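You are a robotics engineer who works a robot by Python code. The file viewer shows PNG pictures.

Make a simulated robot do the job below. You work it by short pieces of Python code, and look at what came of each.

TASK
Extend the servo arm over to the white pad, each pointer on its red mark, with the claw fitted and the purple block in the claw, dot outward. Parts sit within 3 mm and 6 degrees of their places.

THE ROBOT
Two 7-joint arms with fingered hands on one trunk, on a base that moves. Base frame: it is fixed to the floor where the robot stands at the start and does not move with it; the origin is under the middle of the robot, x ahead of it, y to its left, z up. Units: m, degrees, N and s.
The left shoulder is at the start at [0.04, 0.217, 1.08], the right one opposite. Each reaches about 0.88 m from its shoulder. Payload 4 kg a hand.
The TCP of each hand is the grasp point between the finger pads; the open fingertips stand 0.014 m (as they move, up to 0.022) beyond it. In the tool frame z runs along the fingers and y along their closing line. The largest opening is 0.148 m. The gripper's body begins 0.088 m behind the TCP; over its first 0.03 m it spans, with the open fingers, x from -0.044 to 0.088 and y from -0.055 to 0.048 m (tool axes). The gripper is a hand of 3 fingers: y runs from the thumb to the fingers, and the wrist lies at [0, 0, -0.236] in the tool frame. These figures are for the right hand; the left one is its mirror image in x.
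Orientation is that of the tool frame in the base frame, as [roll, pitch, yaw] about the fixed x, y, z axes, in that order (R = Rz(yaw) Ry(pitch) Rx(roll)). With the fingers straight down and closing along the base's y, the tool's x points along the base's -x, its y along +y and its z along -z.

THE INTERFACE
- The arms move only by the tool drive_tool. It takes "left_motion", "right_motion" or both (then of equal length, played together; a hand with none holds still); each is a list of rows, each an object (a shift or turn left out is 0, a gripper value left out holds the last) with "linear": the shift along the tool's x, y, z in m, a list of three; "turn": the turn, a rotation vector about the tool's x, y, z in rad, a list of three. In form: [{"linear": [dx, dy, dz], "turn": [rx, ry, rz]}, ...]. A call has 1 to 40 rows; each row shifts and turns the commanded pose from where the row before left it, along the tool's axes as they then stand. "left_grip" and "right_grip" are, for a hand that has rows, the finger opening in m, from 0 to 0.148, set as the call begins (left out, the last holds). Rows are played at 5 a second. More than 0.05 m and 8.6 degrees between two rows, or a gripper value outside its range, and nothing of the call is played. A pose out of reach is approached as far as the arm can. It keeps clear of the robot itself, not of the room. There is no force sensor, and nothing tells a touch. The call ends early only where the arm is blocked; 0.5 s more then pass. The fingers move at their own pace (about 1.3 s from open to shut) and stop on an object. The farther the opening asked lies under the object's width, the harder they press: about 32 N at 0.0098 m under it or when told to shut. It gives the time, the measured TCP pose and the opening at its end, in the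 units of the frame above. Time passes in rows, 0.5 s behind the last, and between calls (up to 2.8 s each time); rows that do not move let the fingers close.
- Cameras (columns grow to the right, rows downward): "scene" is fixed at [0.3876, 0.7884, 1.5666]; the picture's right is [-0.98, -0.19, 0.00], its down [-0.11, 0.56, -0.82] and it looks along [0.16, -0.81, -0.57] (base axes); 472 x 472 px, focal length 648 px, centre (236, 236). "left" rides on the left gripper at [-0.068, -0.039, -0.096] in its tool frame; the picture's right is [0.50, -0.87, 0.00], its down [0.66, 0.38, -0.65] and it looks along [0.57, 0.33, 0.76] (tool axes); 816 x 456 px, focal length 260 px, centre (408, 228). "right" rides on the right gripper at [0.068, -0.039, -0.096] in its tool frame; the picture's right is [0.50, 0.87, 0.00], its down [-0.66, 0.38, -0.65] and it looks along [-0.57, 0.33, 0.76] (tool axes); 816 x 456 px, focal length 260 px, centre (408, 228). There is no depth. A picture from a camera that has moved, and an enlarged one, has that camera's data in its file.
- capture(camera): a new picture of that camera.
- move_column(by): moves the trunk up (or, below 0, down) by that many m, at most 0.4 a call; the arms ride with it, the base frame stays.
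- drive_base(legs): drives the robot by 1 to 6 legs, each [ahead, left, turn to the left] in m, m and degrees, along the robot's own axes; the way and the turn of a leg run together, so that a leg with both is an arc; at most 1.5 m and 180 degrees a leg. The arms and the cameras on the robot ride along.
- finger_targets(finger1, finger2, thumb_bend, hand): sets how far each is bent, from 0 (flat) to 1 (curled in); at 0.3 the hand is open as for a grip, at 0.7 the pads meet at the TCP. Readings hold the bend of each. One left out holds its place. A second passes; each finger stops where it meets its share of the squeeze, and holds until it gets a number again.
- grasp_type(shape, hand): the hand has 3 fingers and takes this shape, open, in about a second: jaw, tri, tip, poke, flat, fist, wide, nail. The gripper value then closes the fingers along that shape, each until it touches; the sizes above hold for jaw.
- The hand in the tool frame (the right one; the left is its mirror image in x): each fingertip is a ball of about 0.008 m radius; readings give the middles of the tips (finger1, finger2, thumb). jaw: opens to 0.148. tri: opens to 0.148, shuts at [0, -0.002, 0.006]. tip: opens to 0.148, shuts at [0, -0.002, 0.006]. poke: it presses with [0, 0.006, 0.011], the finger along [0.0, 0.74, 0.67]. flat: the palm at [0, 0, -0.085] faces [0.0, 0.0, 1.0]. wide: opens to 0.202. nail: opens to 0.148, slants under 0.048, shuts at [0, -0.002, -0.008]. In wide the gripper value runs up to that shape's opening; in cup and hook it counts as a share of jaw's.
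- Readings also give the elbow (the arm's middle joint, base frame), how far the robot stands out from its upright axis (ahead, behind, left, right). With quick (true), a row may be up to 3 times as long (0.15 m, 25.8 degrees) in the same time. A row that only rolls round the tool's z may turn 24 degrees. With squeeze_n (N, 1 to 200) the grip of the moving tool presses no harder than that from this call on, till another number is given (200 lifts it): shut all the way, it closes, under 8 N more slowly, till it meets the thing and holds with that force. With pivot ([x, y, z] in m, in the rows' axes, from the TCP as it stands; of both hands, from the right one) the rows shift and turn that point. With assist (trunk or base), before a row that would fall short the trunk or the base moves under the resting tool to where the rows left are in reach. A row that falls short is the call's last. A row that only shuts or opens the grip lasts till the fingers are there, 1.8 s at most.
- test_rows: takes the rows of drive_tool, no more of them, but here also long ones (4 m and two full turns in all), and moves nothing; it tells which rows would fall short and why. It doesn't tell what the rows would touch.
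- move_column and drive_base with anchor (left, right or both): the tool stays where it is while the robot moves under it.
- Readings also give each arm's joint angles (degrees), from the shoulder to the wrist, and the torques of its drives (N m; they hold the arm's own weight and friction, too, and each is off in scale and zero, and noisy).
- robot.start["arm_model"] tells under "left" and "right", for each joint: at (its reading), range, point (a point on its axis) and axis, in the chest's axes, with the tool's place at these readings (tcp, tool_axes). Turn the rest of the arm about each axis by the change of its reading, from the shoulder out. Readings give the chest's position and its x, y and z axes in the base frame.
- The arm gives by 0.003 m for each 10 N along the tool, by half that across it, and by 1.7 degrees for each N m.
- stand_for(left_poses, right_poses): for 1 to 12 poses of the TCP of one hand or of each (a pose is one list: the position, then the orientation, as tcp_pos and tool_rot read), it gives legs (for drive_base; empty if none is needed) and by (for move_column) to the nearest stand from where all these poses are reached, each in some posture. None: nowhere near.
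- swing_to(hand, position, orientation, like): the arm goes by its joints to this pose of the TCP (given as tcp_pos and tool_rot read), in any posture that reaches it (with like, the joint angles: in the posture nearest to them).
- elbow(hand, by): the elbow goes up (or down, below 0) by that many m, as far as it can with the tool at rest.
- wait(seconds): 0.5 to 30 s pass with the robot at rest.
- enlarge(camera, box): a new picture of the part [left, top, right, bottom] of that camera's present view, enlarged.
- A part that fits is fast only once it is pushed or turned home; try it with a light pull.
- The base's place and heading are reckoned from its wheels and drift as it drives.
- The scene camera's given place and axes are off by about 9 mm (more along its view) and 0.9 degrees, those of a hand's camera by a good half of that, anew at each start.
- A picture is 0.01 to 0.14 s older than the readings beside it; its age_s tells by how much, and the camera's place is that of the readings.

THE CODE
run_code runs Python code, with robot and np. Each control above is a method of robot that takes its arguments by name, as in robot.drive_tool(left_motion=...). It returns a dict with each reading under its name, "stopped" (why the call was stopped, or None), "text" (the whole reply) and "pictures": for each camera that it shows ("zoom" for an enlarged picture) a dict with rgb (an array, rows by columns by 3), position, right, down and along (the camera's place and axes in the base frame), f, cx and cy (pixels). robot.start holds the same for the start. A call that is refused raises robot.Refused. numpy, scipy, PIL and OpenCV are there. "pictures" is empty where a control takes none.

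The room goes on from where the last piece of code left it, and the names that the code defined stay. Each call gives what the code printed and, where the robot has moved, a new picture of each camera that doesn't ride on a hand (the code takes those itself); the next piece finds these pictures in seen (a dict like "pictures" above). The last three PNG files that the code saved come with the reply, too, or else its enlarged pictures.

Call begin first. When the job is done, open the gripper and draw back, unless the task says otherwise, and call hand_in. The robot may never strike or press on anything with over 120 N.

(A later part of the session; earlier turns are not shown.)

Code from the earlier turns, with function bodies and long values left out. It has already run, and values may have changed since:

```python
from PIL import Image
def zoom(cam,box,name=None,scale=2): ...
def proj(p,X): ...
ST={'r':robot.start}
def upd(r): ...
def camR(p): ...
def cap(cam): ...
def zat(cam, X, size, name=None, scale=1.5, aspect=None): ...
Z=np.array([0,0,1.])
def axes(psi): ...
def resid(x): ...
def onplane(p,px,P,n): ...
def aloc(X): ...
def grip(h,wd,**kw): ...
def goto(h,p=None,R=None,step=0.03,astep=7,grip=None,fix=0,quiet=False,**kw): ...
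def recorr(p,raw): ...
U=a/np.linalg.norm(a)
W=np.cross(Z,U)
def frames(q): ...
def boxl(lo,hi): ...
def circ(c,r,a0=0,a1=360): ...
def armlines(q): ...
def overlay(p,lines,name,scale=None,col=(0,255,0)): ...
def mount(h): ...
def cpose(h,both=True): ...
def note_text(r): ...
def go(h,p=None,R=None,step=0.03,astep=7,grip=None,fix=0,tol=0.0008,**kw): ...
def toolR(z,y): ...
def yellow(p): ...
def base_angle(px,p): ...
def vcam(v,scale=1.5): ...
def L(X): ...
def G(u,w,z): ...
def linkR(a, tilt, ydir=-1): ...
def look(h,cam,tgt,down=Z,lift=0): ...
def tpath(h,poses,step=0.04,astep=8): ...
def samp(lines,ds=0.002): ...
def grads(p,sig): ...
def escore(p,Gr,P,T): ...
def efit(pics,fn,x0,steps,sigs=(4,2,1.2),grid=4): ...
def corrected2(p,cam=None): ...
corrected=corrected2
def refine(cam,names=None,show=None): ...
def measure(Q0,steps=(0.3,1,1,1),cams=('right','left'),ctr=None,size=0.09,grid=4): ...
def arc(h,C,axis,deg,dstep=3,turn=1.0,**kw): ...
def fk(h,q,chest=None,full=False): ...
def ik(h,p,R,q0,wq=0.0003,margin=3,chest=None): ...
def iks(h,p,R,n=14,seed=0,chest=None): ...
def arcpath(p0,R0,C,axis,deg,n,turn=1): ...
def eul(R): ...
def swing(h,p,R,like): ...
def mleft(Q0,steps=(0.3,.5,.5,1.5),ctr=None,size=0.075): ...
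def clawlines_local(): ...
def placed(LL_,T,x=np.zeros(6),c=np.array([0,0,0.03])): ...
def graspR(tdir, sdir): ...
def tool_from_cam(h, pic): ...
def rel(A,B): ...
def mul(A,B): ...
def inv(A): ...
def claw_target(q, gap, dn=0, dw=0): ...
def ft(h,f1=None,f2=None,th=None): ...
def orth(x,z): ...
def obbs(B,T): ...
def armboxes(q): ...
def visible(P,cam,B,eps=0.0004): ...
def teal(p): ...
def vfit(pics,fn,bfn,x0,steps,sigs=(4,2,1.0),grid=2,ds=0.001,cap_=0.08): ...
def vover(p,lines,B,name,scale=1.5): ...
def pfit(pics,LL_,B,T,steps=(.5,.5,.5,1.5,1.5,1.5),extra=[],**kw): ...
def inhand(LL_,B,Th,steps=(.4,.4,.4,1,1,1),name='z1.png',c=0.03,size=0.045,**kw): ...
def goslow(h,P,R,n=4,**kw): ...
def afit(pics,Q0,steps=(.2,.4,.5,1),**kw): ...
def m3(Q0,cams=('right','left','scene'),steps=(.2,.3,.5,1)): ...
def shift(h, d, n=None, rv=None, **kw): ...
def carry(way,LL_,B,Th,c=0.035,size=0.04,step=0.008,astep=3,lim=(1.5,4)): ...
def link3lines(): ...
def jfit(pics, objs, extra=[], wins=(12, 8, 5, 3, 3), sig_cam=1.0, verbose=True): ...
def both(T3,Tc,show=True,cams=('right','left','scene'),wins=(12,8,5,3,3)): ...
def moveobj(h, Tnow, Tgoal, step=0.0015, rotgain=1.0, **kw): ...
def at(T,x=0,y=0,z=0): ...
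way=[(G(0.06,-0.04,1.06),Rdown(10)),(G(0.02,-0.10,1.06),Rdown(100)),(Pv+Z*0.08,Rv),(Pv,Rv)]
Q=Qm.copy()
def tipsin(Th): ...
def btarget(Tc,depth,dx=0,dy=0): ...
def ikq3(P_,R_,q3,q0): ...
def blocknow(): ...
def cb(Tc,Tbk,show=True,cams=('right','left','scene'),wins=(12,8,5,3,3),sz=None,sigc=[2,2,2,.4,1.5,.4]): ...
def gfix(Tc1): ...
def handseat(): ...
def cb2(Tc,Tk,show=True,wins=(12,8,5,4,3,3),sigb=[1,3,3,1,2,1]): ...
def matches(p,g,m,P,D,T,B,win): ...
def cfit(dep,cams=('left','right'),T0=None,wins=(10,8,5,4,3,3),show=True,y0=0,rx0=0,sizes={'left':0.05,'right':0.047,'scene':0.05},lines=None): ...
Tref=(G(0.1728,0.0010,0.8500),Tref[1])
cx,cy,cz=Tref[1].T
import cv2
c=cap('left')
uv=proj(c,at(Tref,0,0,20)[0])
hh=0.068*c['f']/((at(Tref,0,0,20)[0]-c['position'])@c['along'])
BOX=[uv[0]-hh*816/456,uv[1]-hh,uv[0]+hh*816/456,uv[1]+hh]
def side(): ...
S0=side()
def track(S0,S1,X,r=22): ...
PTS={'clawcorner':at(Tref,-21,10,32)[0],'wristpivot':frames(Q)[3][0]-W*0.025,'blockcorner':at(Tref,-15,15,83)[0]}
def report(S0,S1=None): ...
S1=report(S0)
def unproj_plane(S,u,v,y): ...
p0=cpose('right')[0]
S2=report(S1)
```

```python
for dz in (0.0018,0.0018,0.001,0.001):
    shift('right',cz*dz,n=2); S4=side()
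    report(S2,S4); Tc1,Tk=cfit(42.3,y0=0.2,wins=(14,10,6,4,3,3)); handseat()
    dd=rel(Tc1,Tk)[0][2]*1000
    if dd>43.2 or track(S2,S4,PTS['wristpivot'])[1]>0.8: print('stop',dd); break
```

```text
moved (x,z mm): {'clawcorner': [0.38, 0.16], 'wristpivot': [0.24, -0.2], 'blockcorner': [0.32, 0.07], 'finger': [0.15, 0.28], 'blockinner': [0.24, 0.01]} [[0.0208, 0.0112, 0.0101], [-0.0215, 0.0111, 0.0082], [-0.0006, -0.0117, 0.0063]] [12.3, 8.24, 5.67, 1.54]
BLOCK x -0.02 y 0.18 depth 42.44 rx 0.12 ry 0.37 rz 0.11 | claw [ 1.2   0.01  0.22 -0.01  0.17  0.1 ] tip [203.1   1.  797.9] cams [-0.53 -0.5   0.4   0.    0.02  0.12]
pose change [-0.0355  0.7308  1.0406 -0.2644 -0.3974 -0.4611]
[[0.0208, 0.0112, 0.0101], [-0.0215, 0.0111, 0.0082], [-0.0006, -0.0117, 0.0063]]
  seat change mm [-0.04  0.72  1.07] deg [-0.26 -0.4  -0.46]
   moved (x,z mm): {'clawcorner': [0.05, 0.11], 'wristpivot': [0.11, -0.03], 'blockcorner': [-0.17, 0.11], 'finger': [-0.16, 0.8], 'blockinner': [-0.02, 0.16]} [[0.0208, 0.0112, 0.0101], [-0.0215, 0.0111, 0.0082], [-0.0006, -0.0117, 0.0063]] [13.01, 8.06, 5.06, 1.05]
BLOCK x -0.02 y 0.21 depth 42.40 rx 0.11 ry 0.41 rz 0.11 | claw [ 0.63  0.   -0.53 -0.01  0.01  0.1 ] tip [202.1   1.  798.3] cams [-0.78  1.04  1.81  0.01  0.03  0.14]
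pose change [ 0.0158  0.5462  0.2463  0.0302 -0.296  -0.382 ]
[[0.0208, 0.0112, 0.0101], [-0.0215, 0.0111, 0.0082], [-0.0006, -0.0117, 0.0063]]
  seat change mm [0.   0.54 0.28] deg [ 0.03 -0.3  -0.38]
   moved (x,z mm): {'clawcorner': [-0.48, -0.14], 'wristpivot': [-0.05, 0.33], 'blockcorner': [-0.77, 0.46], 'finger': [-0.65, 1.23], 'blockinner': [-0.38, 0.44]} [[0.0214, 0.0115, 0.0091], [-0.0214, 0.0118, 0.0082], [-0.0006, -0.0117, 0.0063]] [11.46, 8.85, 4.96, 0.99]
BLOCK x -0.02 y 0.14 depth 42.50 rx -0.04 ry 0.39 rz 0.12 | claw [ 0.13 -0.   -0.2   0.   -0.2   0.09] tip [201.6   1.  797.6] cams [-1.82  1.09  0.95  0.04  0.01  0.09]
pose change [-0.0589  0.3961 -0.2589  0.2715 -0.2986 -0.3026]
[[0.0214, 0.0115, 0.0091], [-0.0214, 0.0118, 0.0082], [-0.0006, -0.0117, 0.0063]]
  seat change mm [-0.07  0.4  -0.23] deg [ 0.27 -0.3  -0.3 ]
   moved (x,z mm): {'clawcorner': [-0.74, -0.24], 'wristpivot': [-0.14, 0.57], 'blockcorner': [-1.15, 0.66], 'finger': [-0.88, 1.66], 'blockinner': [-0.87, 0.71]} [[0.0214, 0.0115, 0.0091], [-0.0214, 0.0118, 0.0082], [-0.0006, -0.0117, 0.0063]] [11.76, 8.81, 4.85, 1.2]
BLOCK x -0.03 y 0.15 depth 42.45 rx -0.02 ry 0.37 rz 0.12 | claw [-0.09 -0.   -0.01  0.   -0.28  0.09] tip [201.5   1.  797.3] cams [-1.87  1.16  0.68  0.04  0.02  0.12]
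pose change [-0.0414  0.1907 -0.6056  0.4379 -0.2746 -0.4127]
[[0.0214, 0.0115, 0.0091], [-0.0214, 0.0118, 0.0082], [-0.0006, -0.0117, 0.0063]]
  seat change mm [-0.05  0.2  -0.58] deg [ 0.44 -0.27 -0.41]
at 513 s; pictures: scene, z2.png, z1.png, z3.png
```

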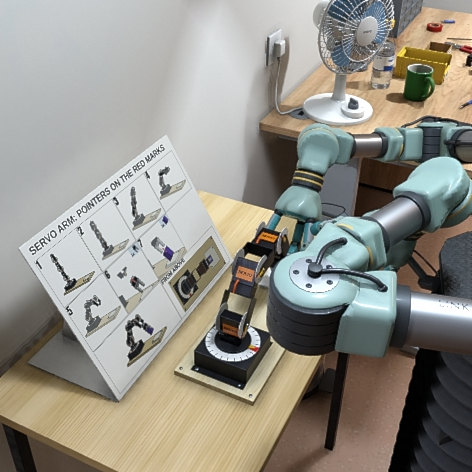

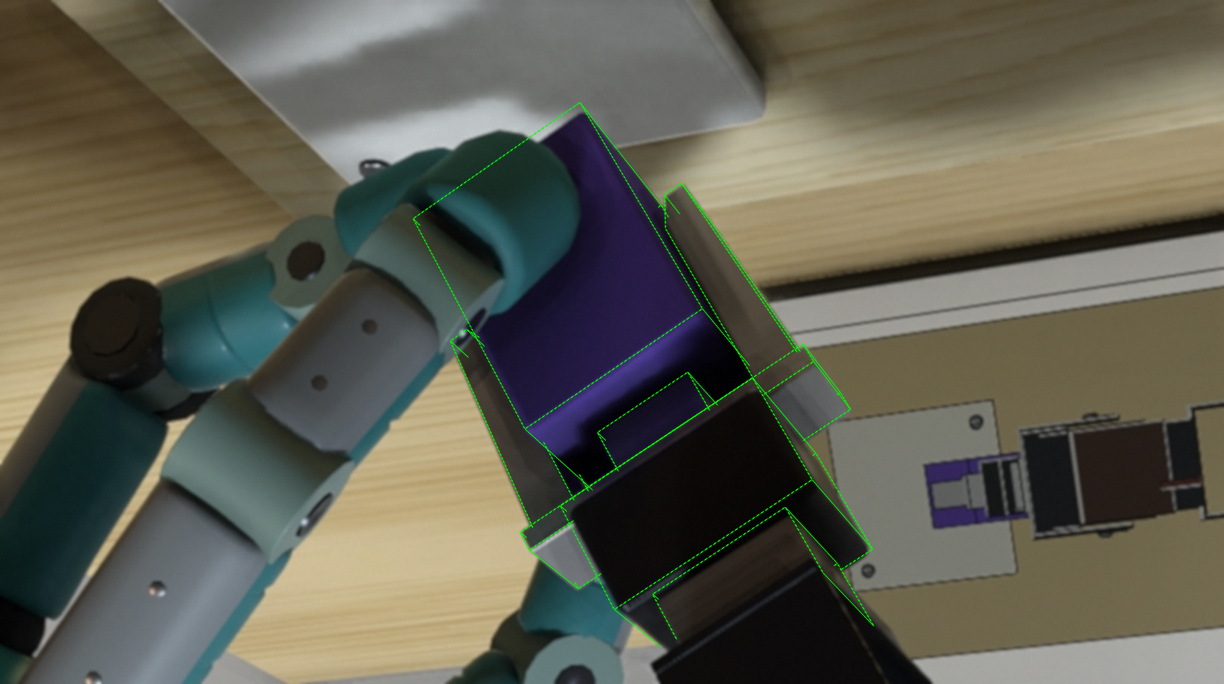

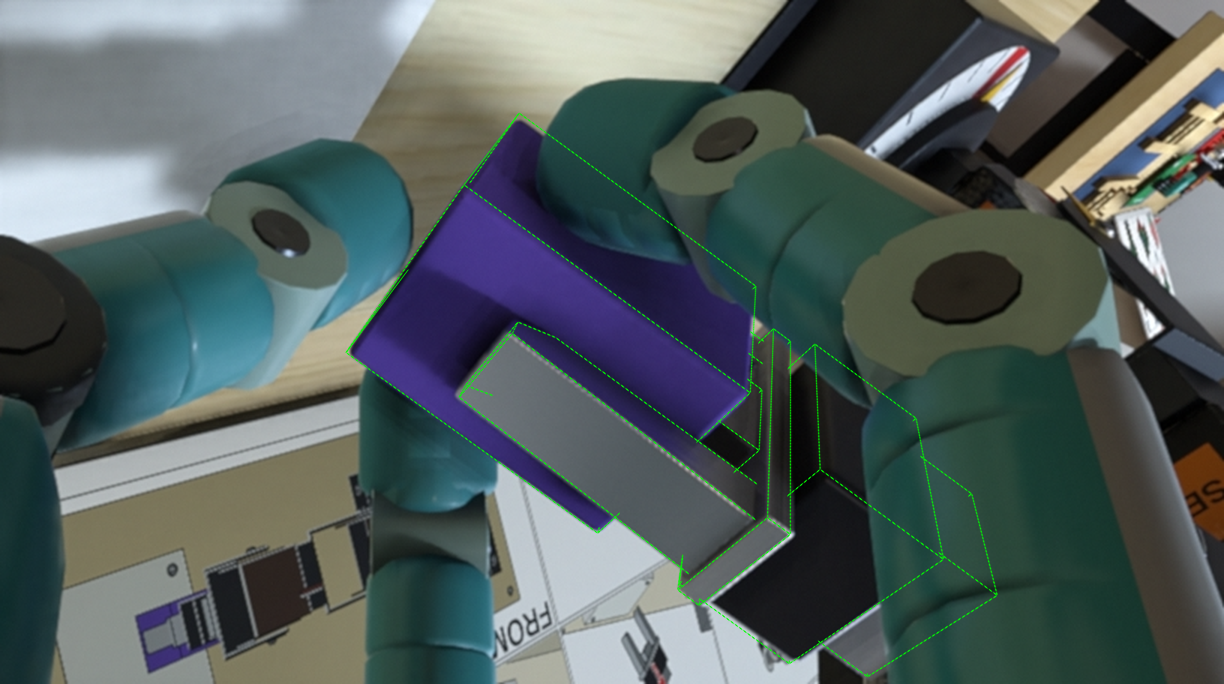

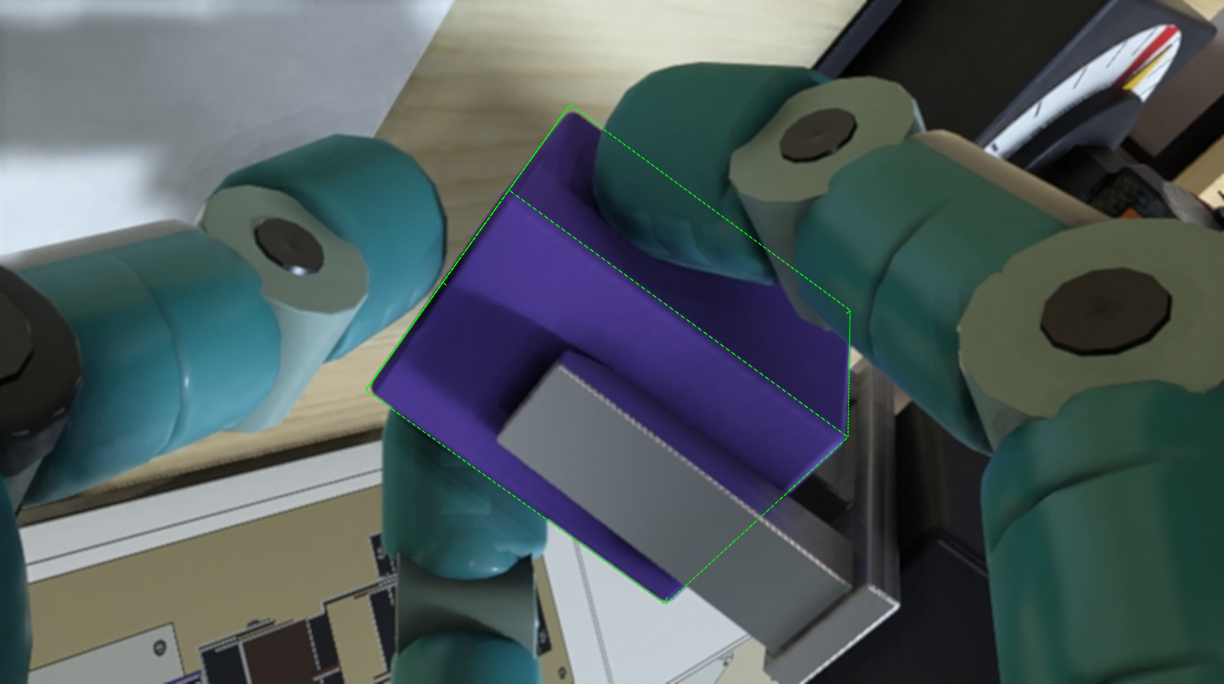

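```python
shift('right',-cz*0.0017+cx*0.0002,n=2); report(S2)
ft('right',0.585,0.585,0.665)
ft('right',0.53,0.53,0.63)
S5=report(S2)
r=upd(robot.wait(seconds=3)); report(S5)
Tc1,Tk=cfit(42.3,y0=0.2,wins=(14,10,6,4,3,3))
```

```text
moved (x,z mm): {'clawcorner': [-0.81, -0.19], 'wristpivot': [-0.15, 0.64], 'blockcorner': [-0.98, 0.8], 'finger': [-0.44, 1.24], 'blockinner': [-0.66, 0.82]} [[0.0214, 0.0115, 0.0091], [-0.021, 0.0115, 0.0097], [-0.0006, -0.0117, 0.0063]] [14.03, 9.23, 6.34, 2.09]
[0.58, 0.58, 0.66] [[0.0269, 0.0154, 0.0057], [-0.0259, 0.0149, 0.0059], [-0.0001, -0.0163, 0.0059]] 0.0253
[0.53, 0.53, 0.63] [[0.0347, 0.0203, 0.006], [-0.0336, 0.02, 0.0062], [-0.0001, -0.0199, 0.0057]] 0.0381
   moved (x,z mm): {'clawcorner': [-0.53, -0.13], 'wristpivot': [-0.14, 0.57], 'blockcorner': [-0.3, 0.86], 'finger': [4.24, 2.2], 'blockinner': [-0.46, 0.68]} [[0.0347, 0.0203, 0.006], [-0.0336, 0.02, 0.0062], [-0.0001, -0.0199, 0.0057]] [12.96, 8.57, 5.68, 1.57]
   moved (x,z mm): {'clawcorner': [-0.04, -0.05], 'wristpivot': [-0.03, -0.04], 'blockcorner': [-0.02, -0.1], 'finger': [0.17, -0.04], 'blockinner': [0.18, -0.04]} [[0.0347, 0.0203, 0.006], [-0.0336, 0.02, 0.0062], [-0.0001, -0.0199, 0.0057]] [12.88, 8.57, 5.75, 1.52]
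BLOCK x -0.01 y 0.09 depth 42.72 rx 0.10 ry 0.36 rz 0.33 | claw [ 0.15  0.01 -0.02 -0.   -0.16  0.13] tip [201.8   1.  797.5] cams [-1.02  1.04  1.12  0.04  0.12  0.24]
at 519 s; pictures: scene, z2.png, z1.png
```

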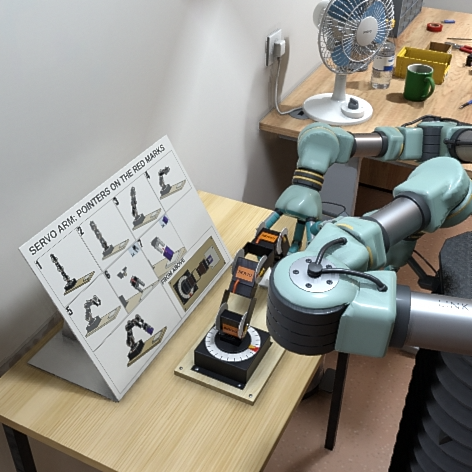

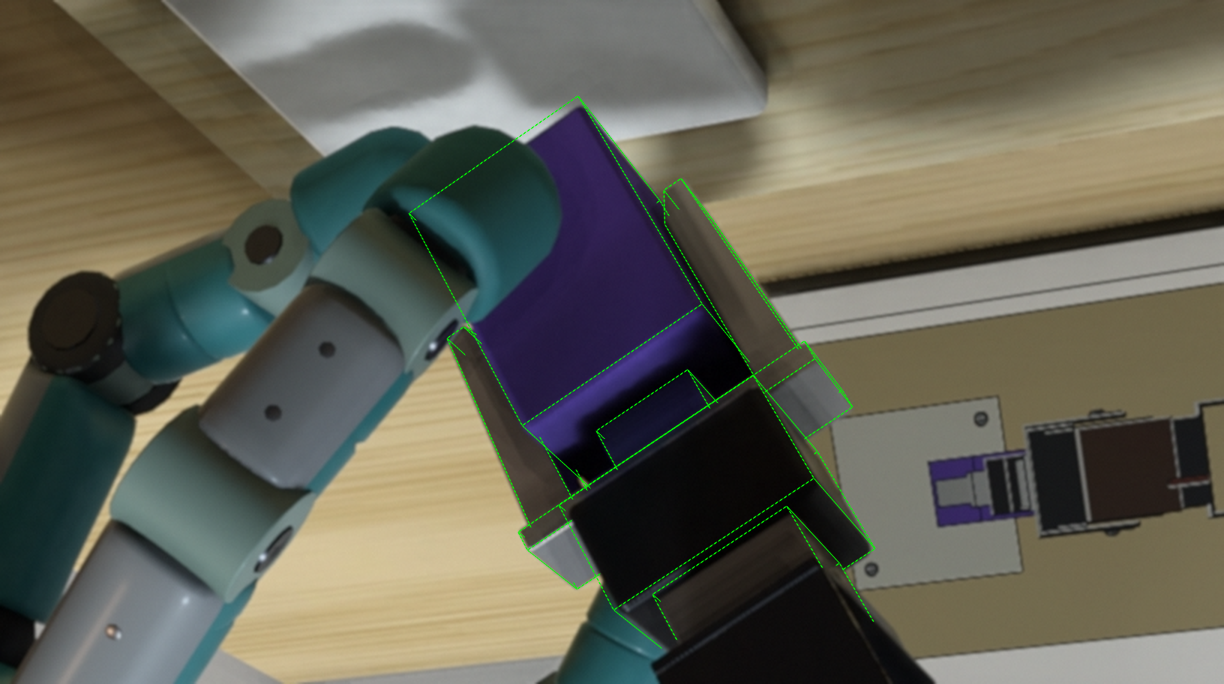

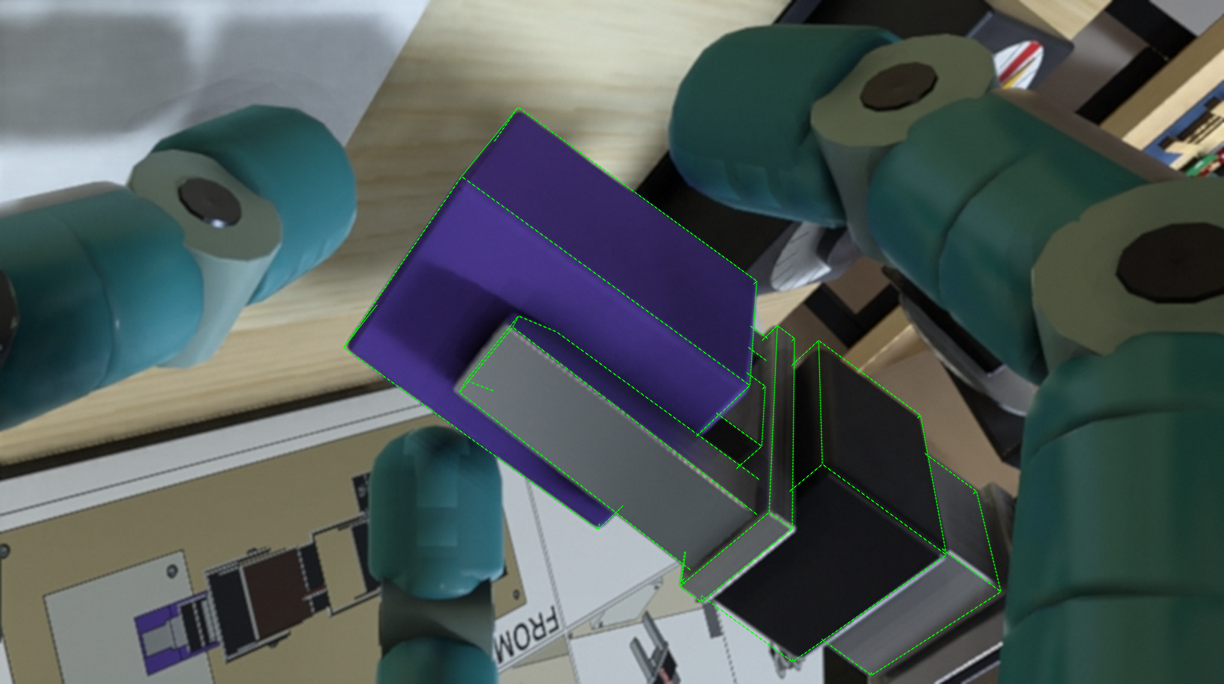

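```python
shift('right',U*0.03+Z*0.004,n=8)
p,R=cpose('right')
go('right',p+U*0.08+Z*0.02,R,step=0.015)
report(S5)
for st in (Q,np.array([0,38,50,62.]),np.array([0.3,38.6,51,62.])):
    Qn=mleft(st)
Image.fromarray(cap('right')['rgb']).save('r.png')
```

```text
right at [ 0.4582 -0.3312  0.8108] err mm [-0.9 -1.9 -1.9] deg [ 0.04  0.05 -0.05] w 0.038
   moved (x,z mm): {'clawcorner': [-0.17, -0.05], 'wristpivot': [-0.18, -0.06], 'blockcorner': [-0.2, -0.03], 'finger': [-2.39, -6.41], 'blockinner': [-0.18, 0.04]} [[0.0347, 0.0203, 0.006], [-0.0336, 0.02, 0.0062], [-0.0001, -0.0199, 0.0057]] [10.48, 12.1, 6.11, 0.57]
left refine n 5 [-0.2 -0.8 -0.7] [-0.02 -0.01 -0.  ] res mm 0.08
Q [ 0.4283 38.2042 51.6252 61.3348]
left refine n 5 [-0.3 -0.8 -0.7] [-0.02 -0.01 -0.  ] res mm 0.07
Q [-0.5567 38.5635 51.0155 62.4526]
left refine n 5 [-0.2 -0.8 -0.7] [-0.02 -0.01 -0.  ] res mm 0.08
Q [-0.5337 38.5685 50.9614 62.8971]
at 524 s; pictures: scene, z1.png, r.png
```

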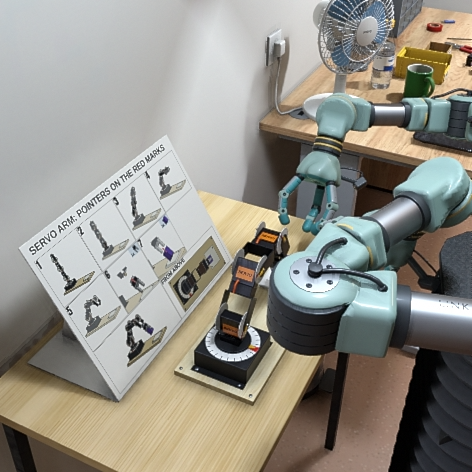

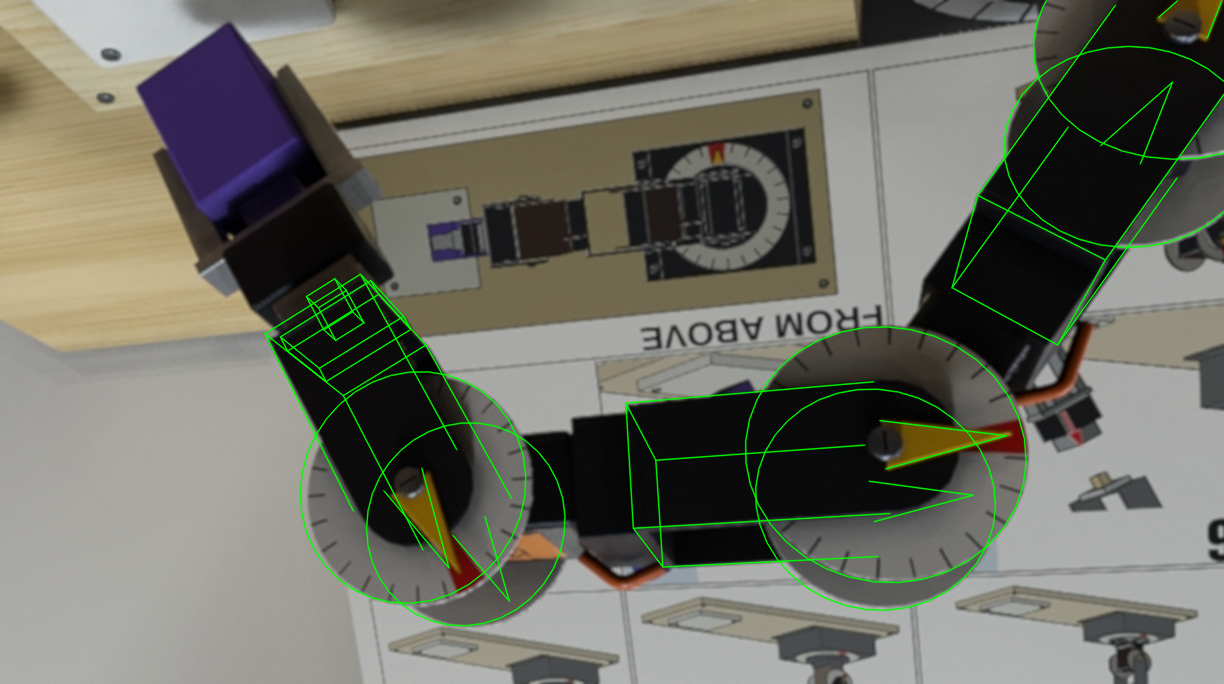

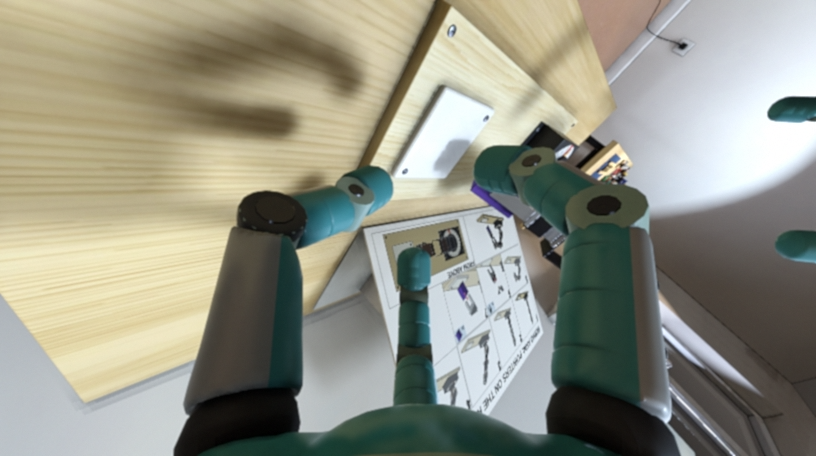

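```python
def rect(p,C,e1,e2,half=0.03,n=600):
    s=(np.arange(n)+.5-n/2)*2*half/n; A,B=np.meshgrid(s,s); X=C+A[...,None]*e1+B[...,None]*e2
    uv=proj(dict(p,scale=1),X.reshape(-1,3)).reshape(n,n,2).astype(np.float32)-0.5
    return cv2.remap(p['rgb'],uv[...,0],uv[...,1],cv2.INTER_CUBIC),A,B
def dials(cam='left',q=np.array([0,38.6,51.1,62.3]),side=-1,which=(1,2,3)):
    F=frames(q); tiles=[]; out={}
    for i in which:
        C=F[i][0]; p=zat(cam,C+W*side*0.023,0.034)
        imD,A,B=rect(p,C+W*side*0.0222,U*(-side*-1),-Z); imP,_,_=rect(p,C+W*side*0.0265,U*(-side*-1),-Z)
        hs=cv2.cvtColor(imD,cv2.COLOR_RGB2HSV).astype(int); red=((hs[...,0]<7)|(hs[...,0]>172))&(hs[...,1]>140)&(hs[...,2]>45)
        hp=cv2.cvtColor(imP,cv2.COLOR_RGB2HSV).astype(int); yel=(hp[...,0]>15)&(hp[...,0]<32)&(hp[...,1]>190)&(hp[...,2]>60)
        out[i]=(imD,imP,red,yel,A,B); tiles.append(np.vstack([imD,imP]))
    Image.fromarray(np.hstack(tiles)).save('z1.png'); return out
refine('left'); DD=dials()
```

```text
left refine n 5 [-0.3 -0.8 -0.7] [-0.02 -0.01  0.  ] res mm 0.08
at 524 s; pictures: z1.png
```

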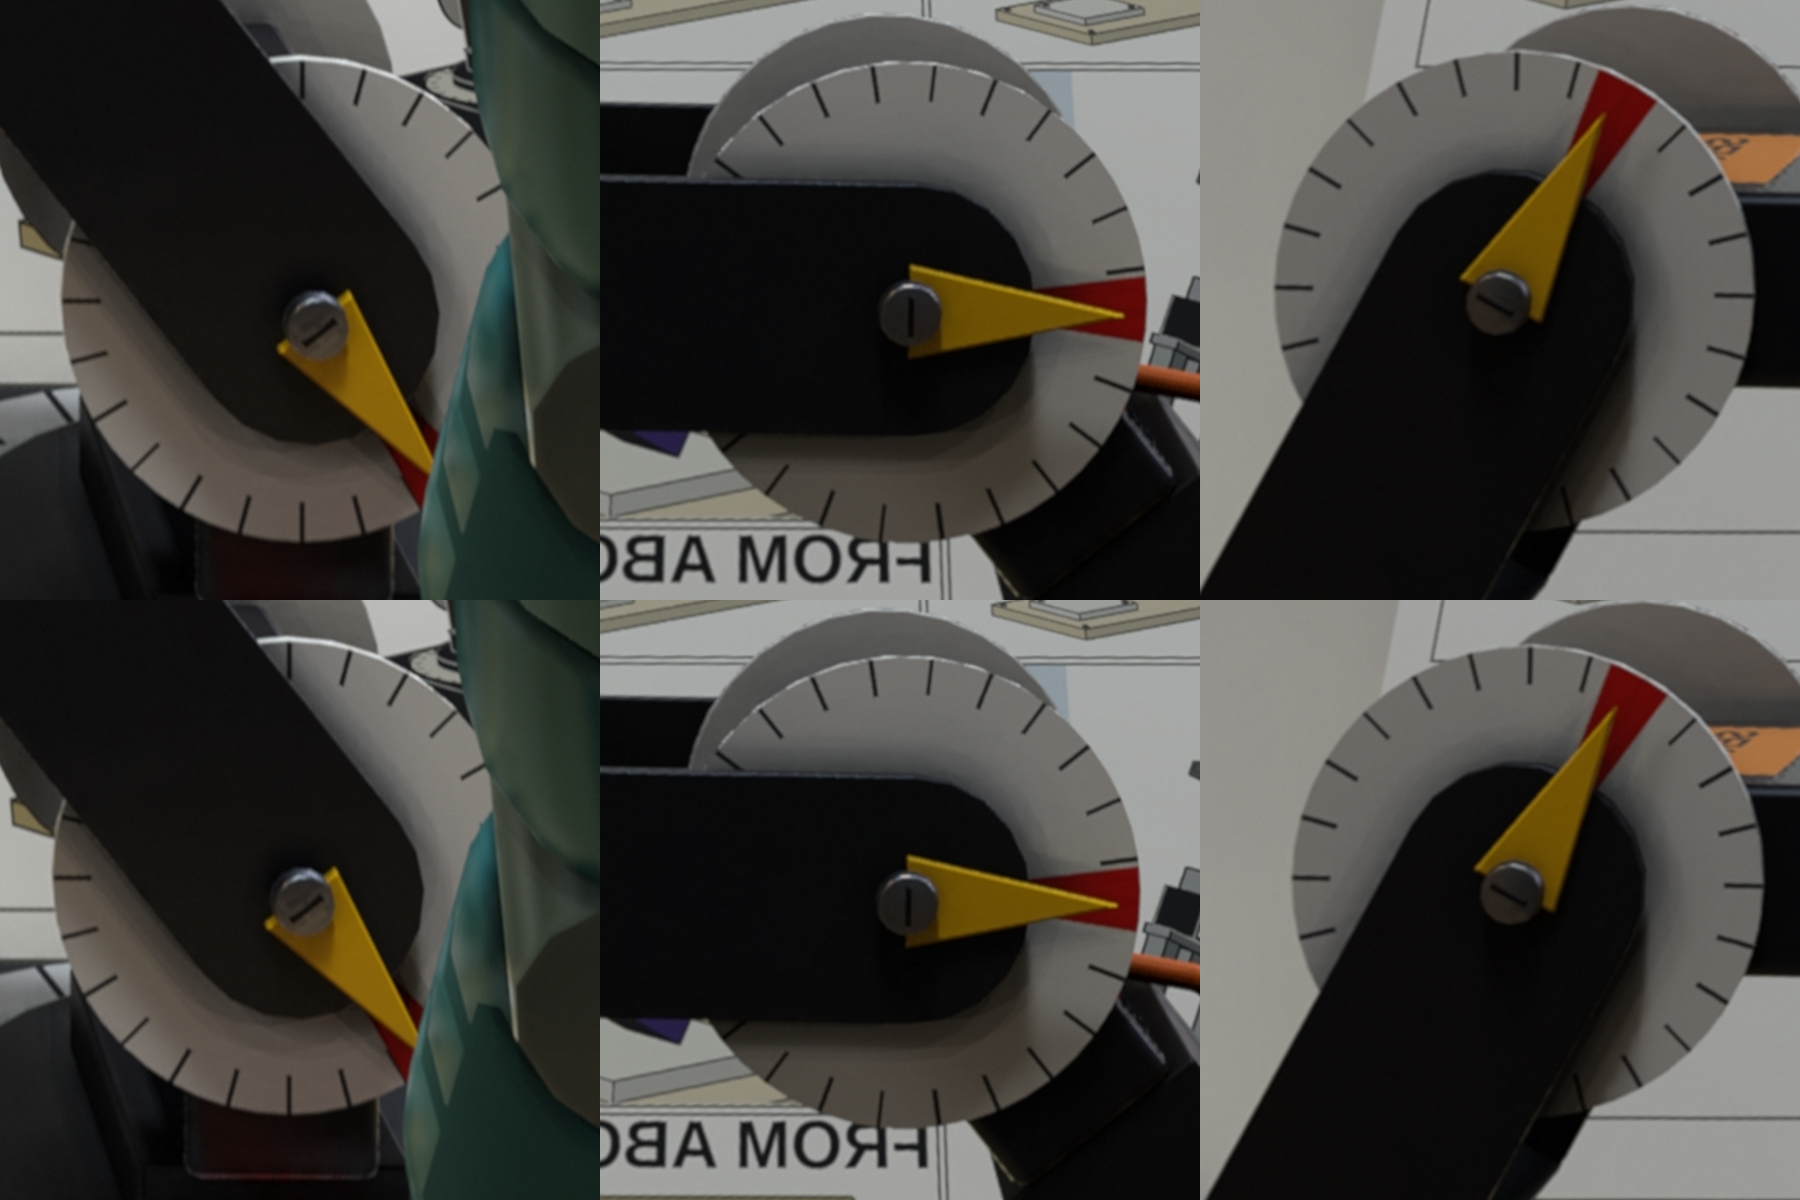

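```python
Pd_,Rd_=G(0.37,0.0,0.80),linkR(150,0)
t=tpath('right',[(Pd_,Rd_)])
if 'every row' in t:
    go('right',Pd_,Rd_,step=0.015,astep=5); ft('right',0.33,0.4,0.55); print(ST['r']['right_joint angles'],ST['r']['right_elbow'])
    refine('right')
    zat('right',at(Tref,0,0,45)[0],0.06,'z1.png')
    Image.fromarray(cap('right')['rgb']).save('r.png')
```

```text
3 every row is in reach
right fingertips at the last pose, as now bent (base frame): [[0.418, -0.339, 0.815], [0.484, -0.356, 0.815], [0.446, -0.367, 0.779]]
right at [ 0.4479 -0.3625  0.8009] err mm [0.6 1.9 0.9] deg [-0.34 -0.14 -0.06] w 0.038
[0.37, 0.4, 0.55] [[0.0583, 0.0342, 0.0058], [-0.054, 0.0312, 0.0056], [-0.0006, -0.0356, 0.0061]] 0.0767
[22.3, 70.5, -29.4, 86.0, -70.9, 81.2, 70.9] [0.1159, -0.5555, 0.9658]
right refine n 4 [ 0.2  0.3 -0.2] [0.11 0.15 0.11] res mm 0.05
at 526 s; pictures: scene, z1.png, r.png
```

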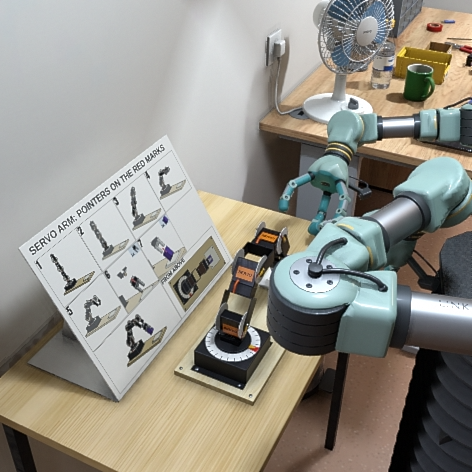

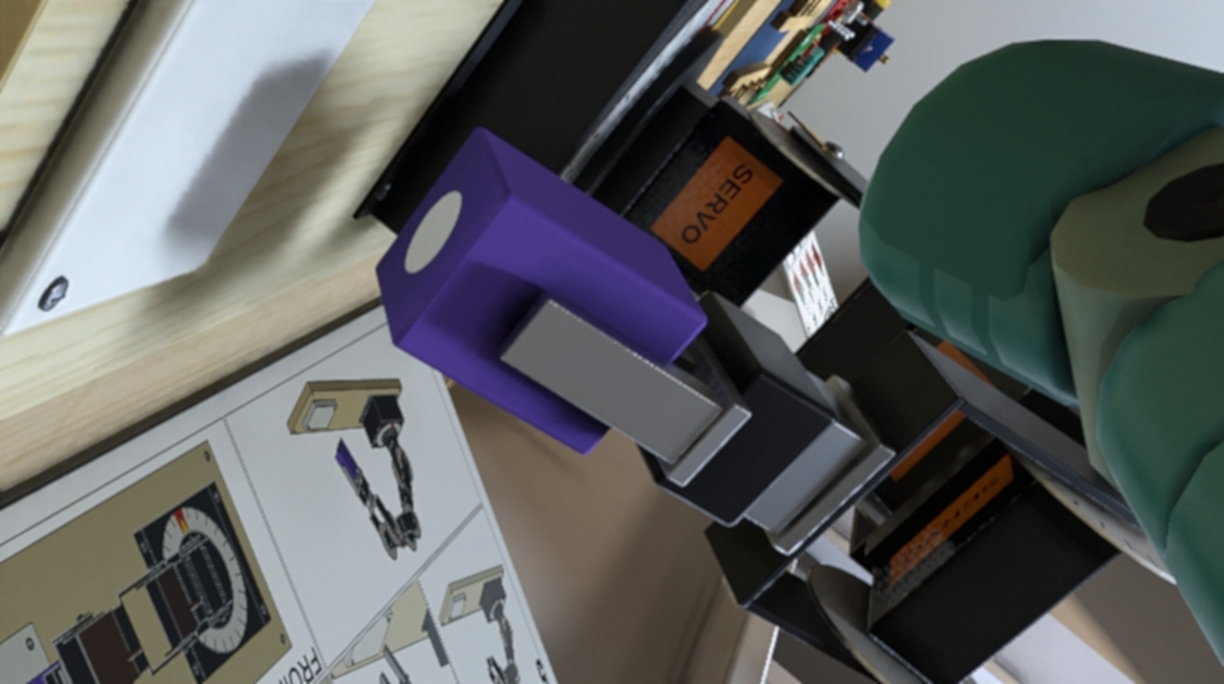

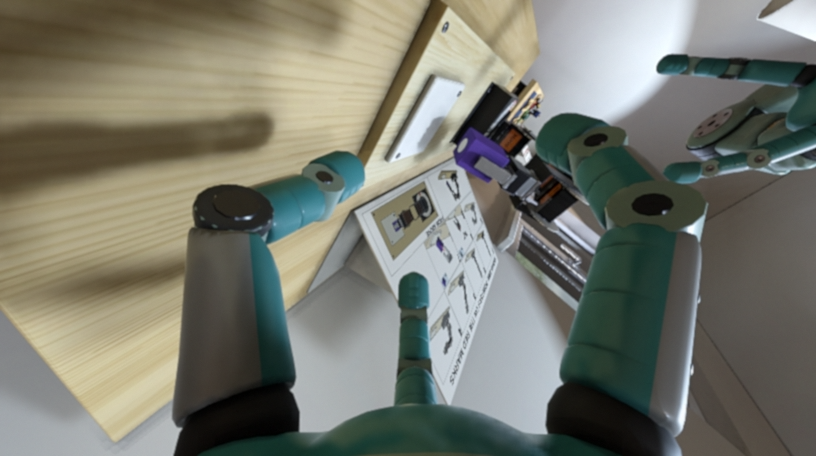

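```python
T3n=claw_target(np.array([0.2,38.5,50.4,62.1]),0)
pr=zat('right',T3n[0],0.03,'z3.png')
p,R=cpose('right')
w_=[(p+Z*0.10+U*0.02,R)]
if 'every row' in tpath('right',w_): go('right',*w_[0],step=0.02)
ft('left',0.2,0.2,0.3)
refine('left')
DD=dials(q=np.array([0,38.5,50.4,62.1]))
pb=zat('left',G(0,-0.02,0.772),0.045)
im,A,B=rect(pb,G(0,0,0.7700),U,-W,half=0.06,n=900); Image.fromarray(im).save('z2.png')
```

```text
3 every row is in reach
right fingertips at the last pose, as now bent (base frame): [[0.391, -0.345, 0.927], [0.5, -0.375, 0.924], [0.439, -0.394, 0.866]]
right at [ 0.4438 -0.3837  0.8998] err mm [ 0.9 -1.3 -0.2] deg [0.01 0.02 0.02] w 0.0844
[0.2, 0.2, 0.3] [[-0.0808, 0.0466, -0.0006], [0.0815, 0.0474, 0.0006], [0.0008, -0.0831, 0.0057]] 0.1378
left refine n 5 [-0.3 -0.8 -0.7] [-0.01 -0.02  0.  ] res mm 0.08
at 529 s; pictures: scene, z3.png, z1.png, z2.png
```

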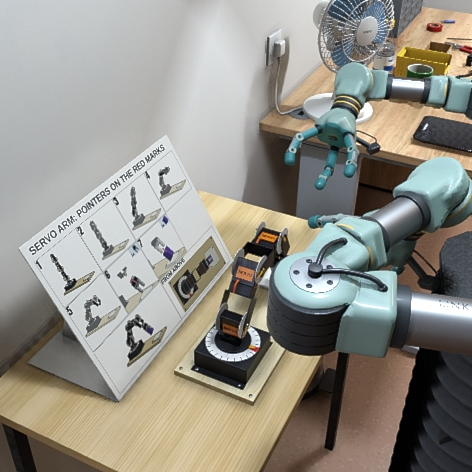

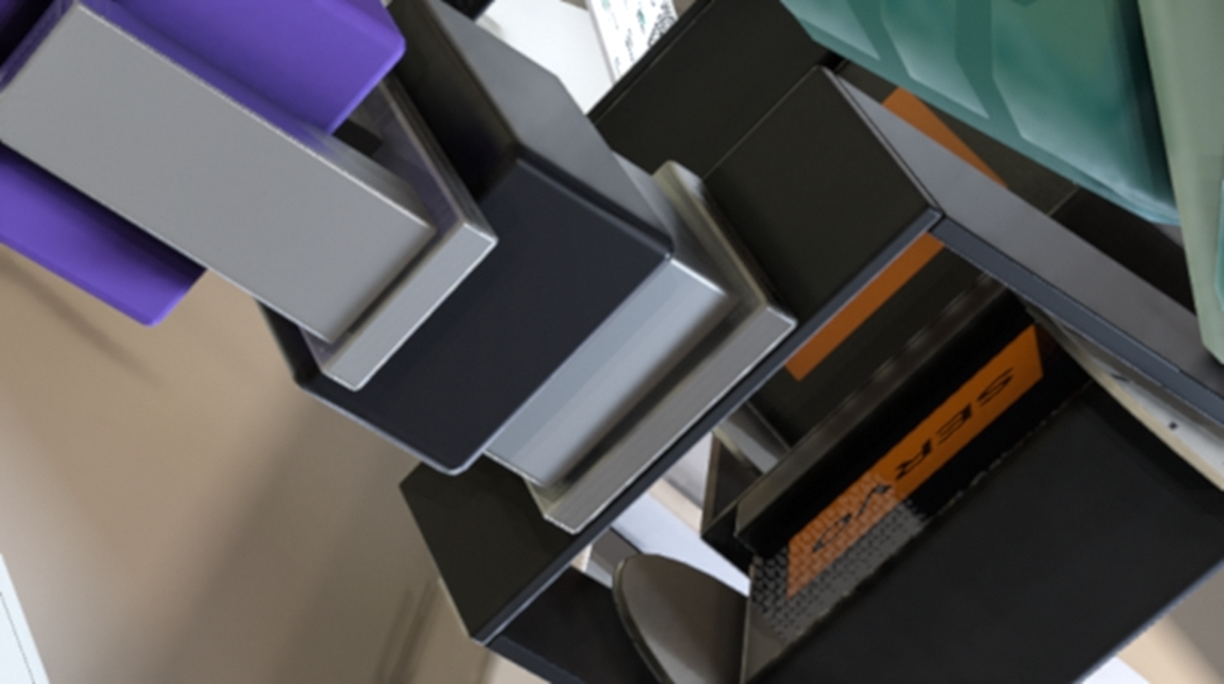

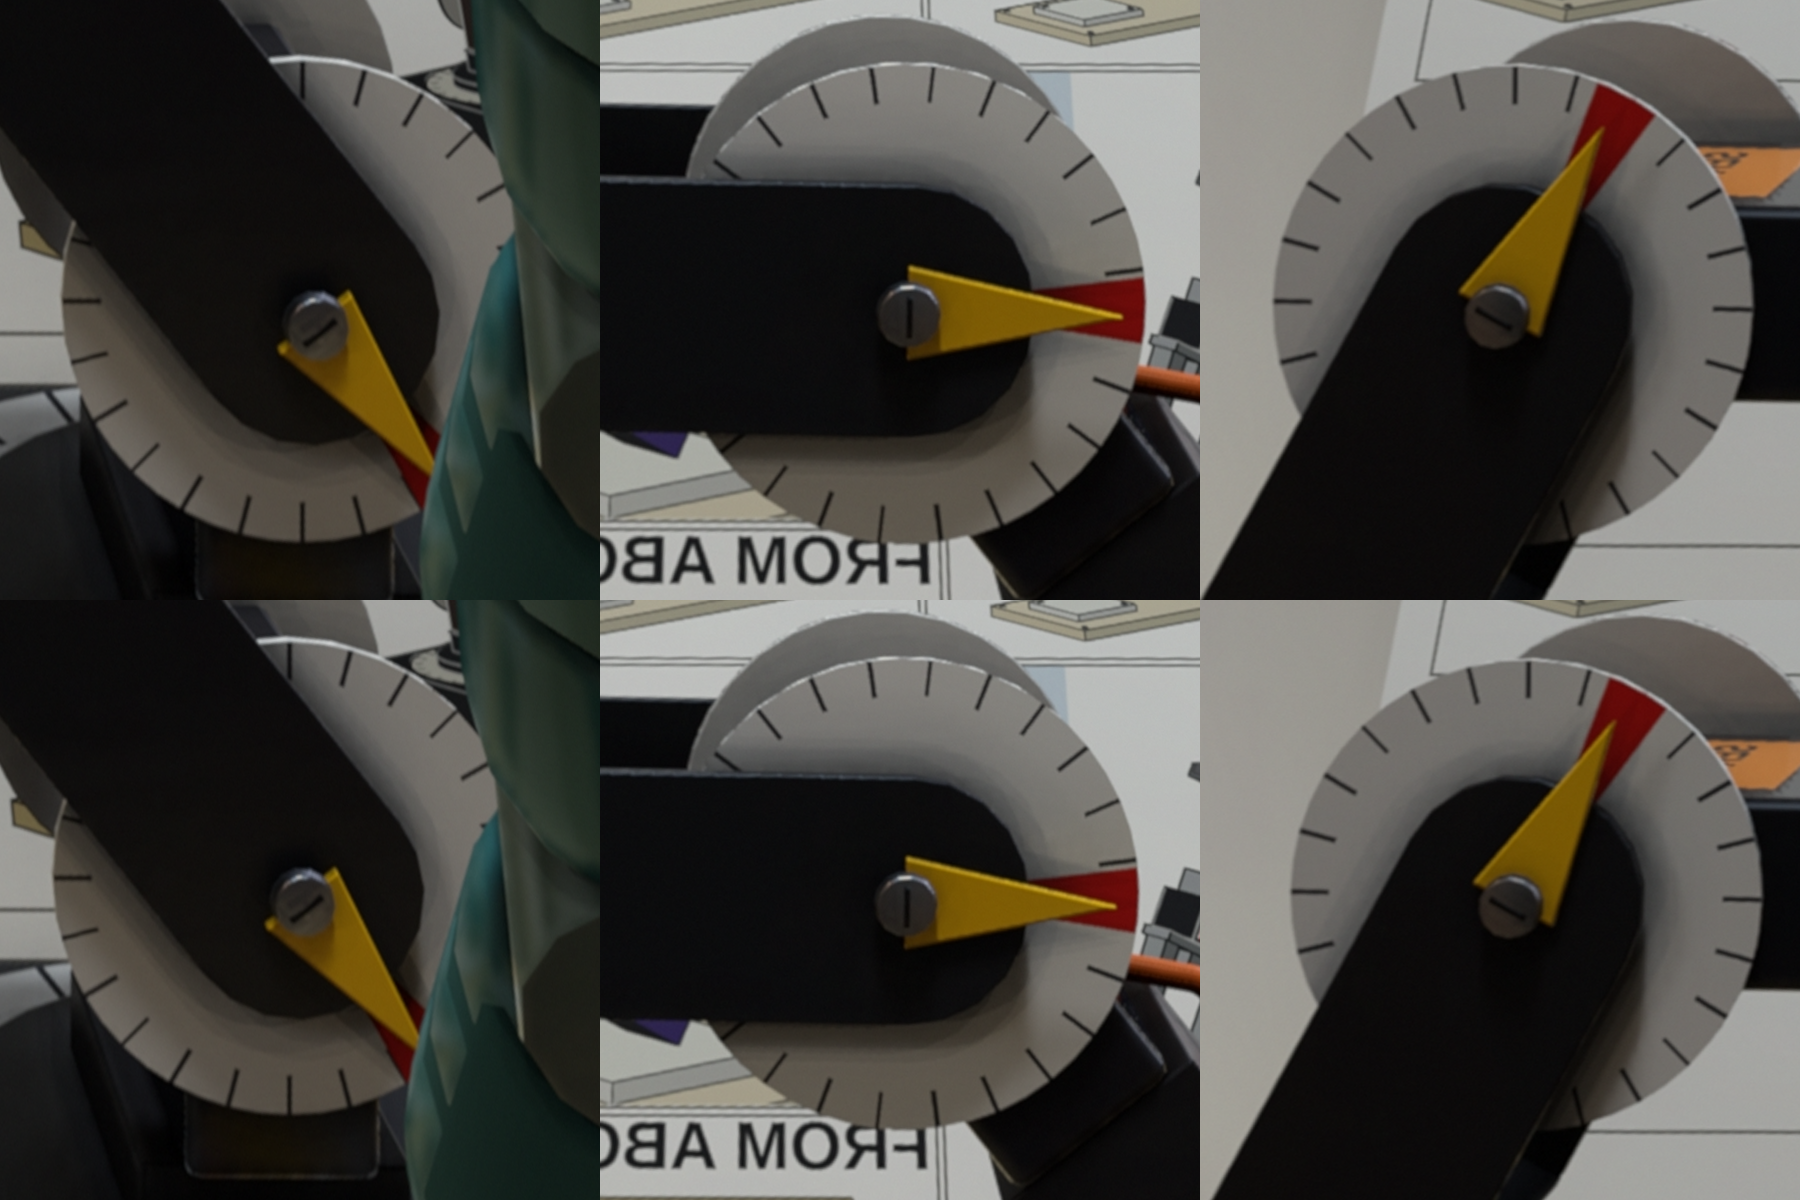

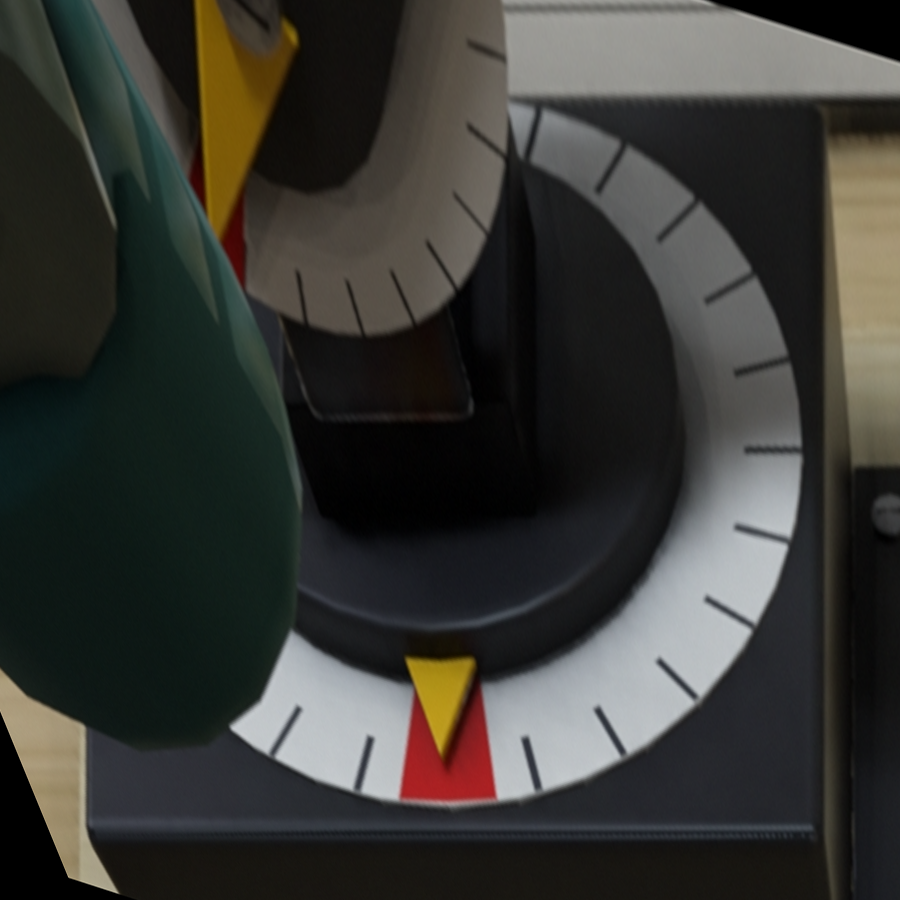

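```python
ft('left',0.3,0.3,0.1)
refine('left')
DD=dials(q=np.array([0,38.5,50.4,62.1]),which=(1,))
zat('left',G(0.11,0,0.82),0.115,'z2.png')
p,R=cpose('left')
wl=[(p+Z*0.08,R),(np.array([0.42,0.06,1.06]),way[1][1]),(np.array([0.36,0.27,1.05]),way[1][1])]
tpath('left',wl)
p,R=cpose('right')
wr=[(np.array([0.38,-0.44,0.99]),linkR(125,0))]
tpath('right',wr)
```

```text
[0.3, 0.3, 0.13] [[-0.0709, 0.0411, 0.0059], [0.0708, 0.0411, 0.0062], [-0.0003, -0.104, -0.0068]] 0.1471
left refine n 5 [-0.3 -0.8 -0.7] [-0.01 -0.01  0.01] res mm 0.08
19 every row is in reach
left fingertips at the last pose, as now bent (base frame): [[0.309, 0.331, 1.045], [0.333, 0.191, 1.045], [0.464, 0.286, 1.058]]
4 every row is in reach
right fingertips at the last pose, as now bent (base frame): [[0.324, -0.388, 1.008], [0.438, -0.424, 1.004], [0.372, -0.463, 0.965]]
at 530 s; pictures: scene, z1.png, z2.png
```

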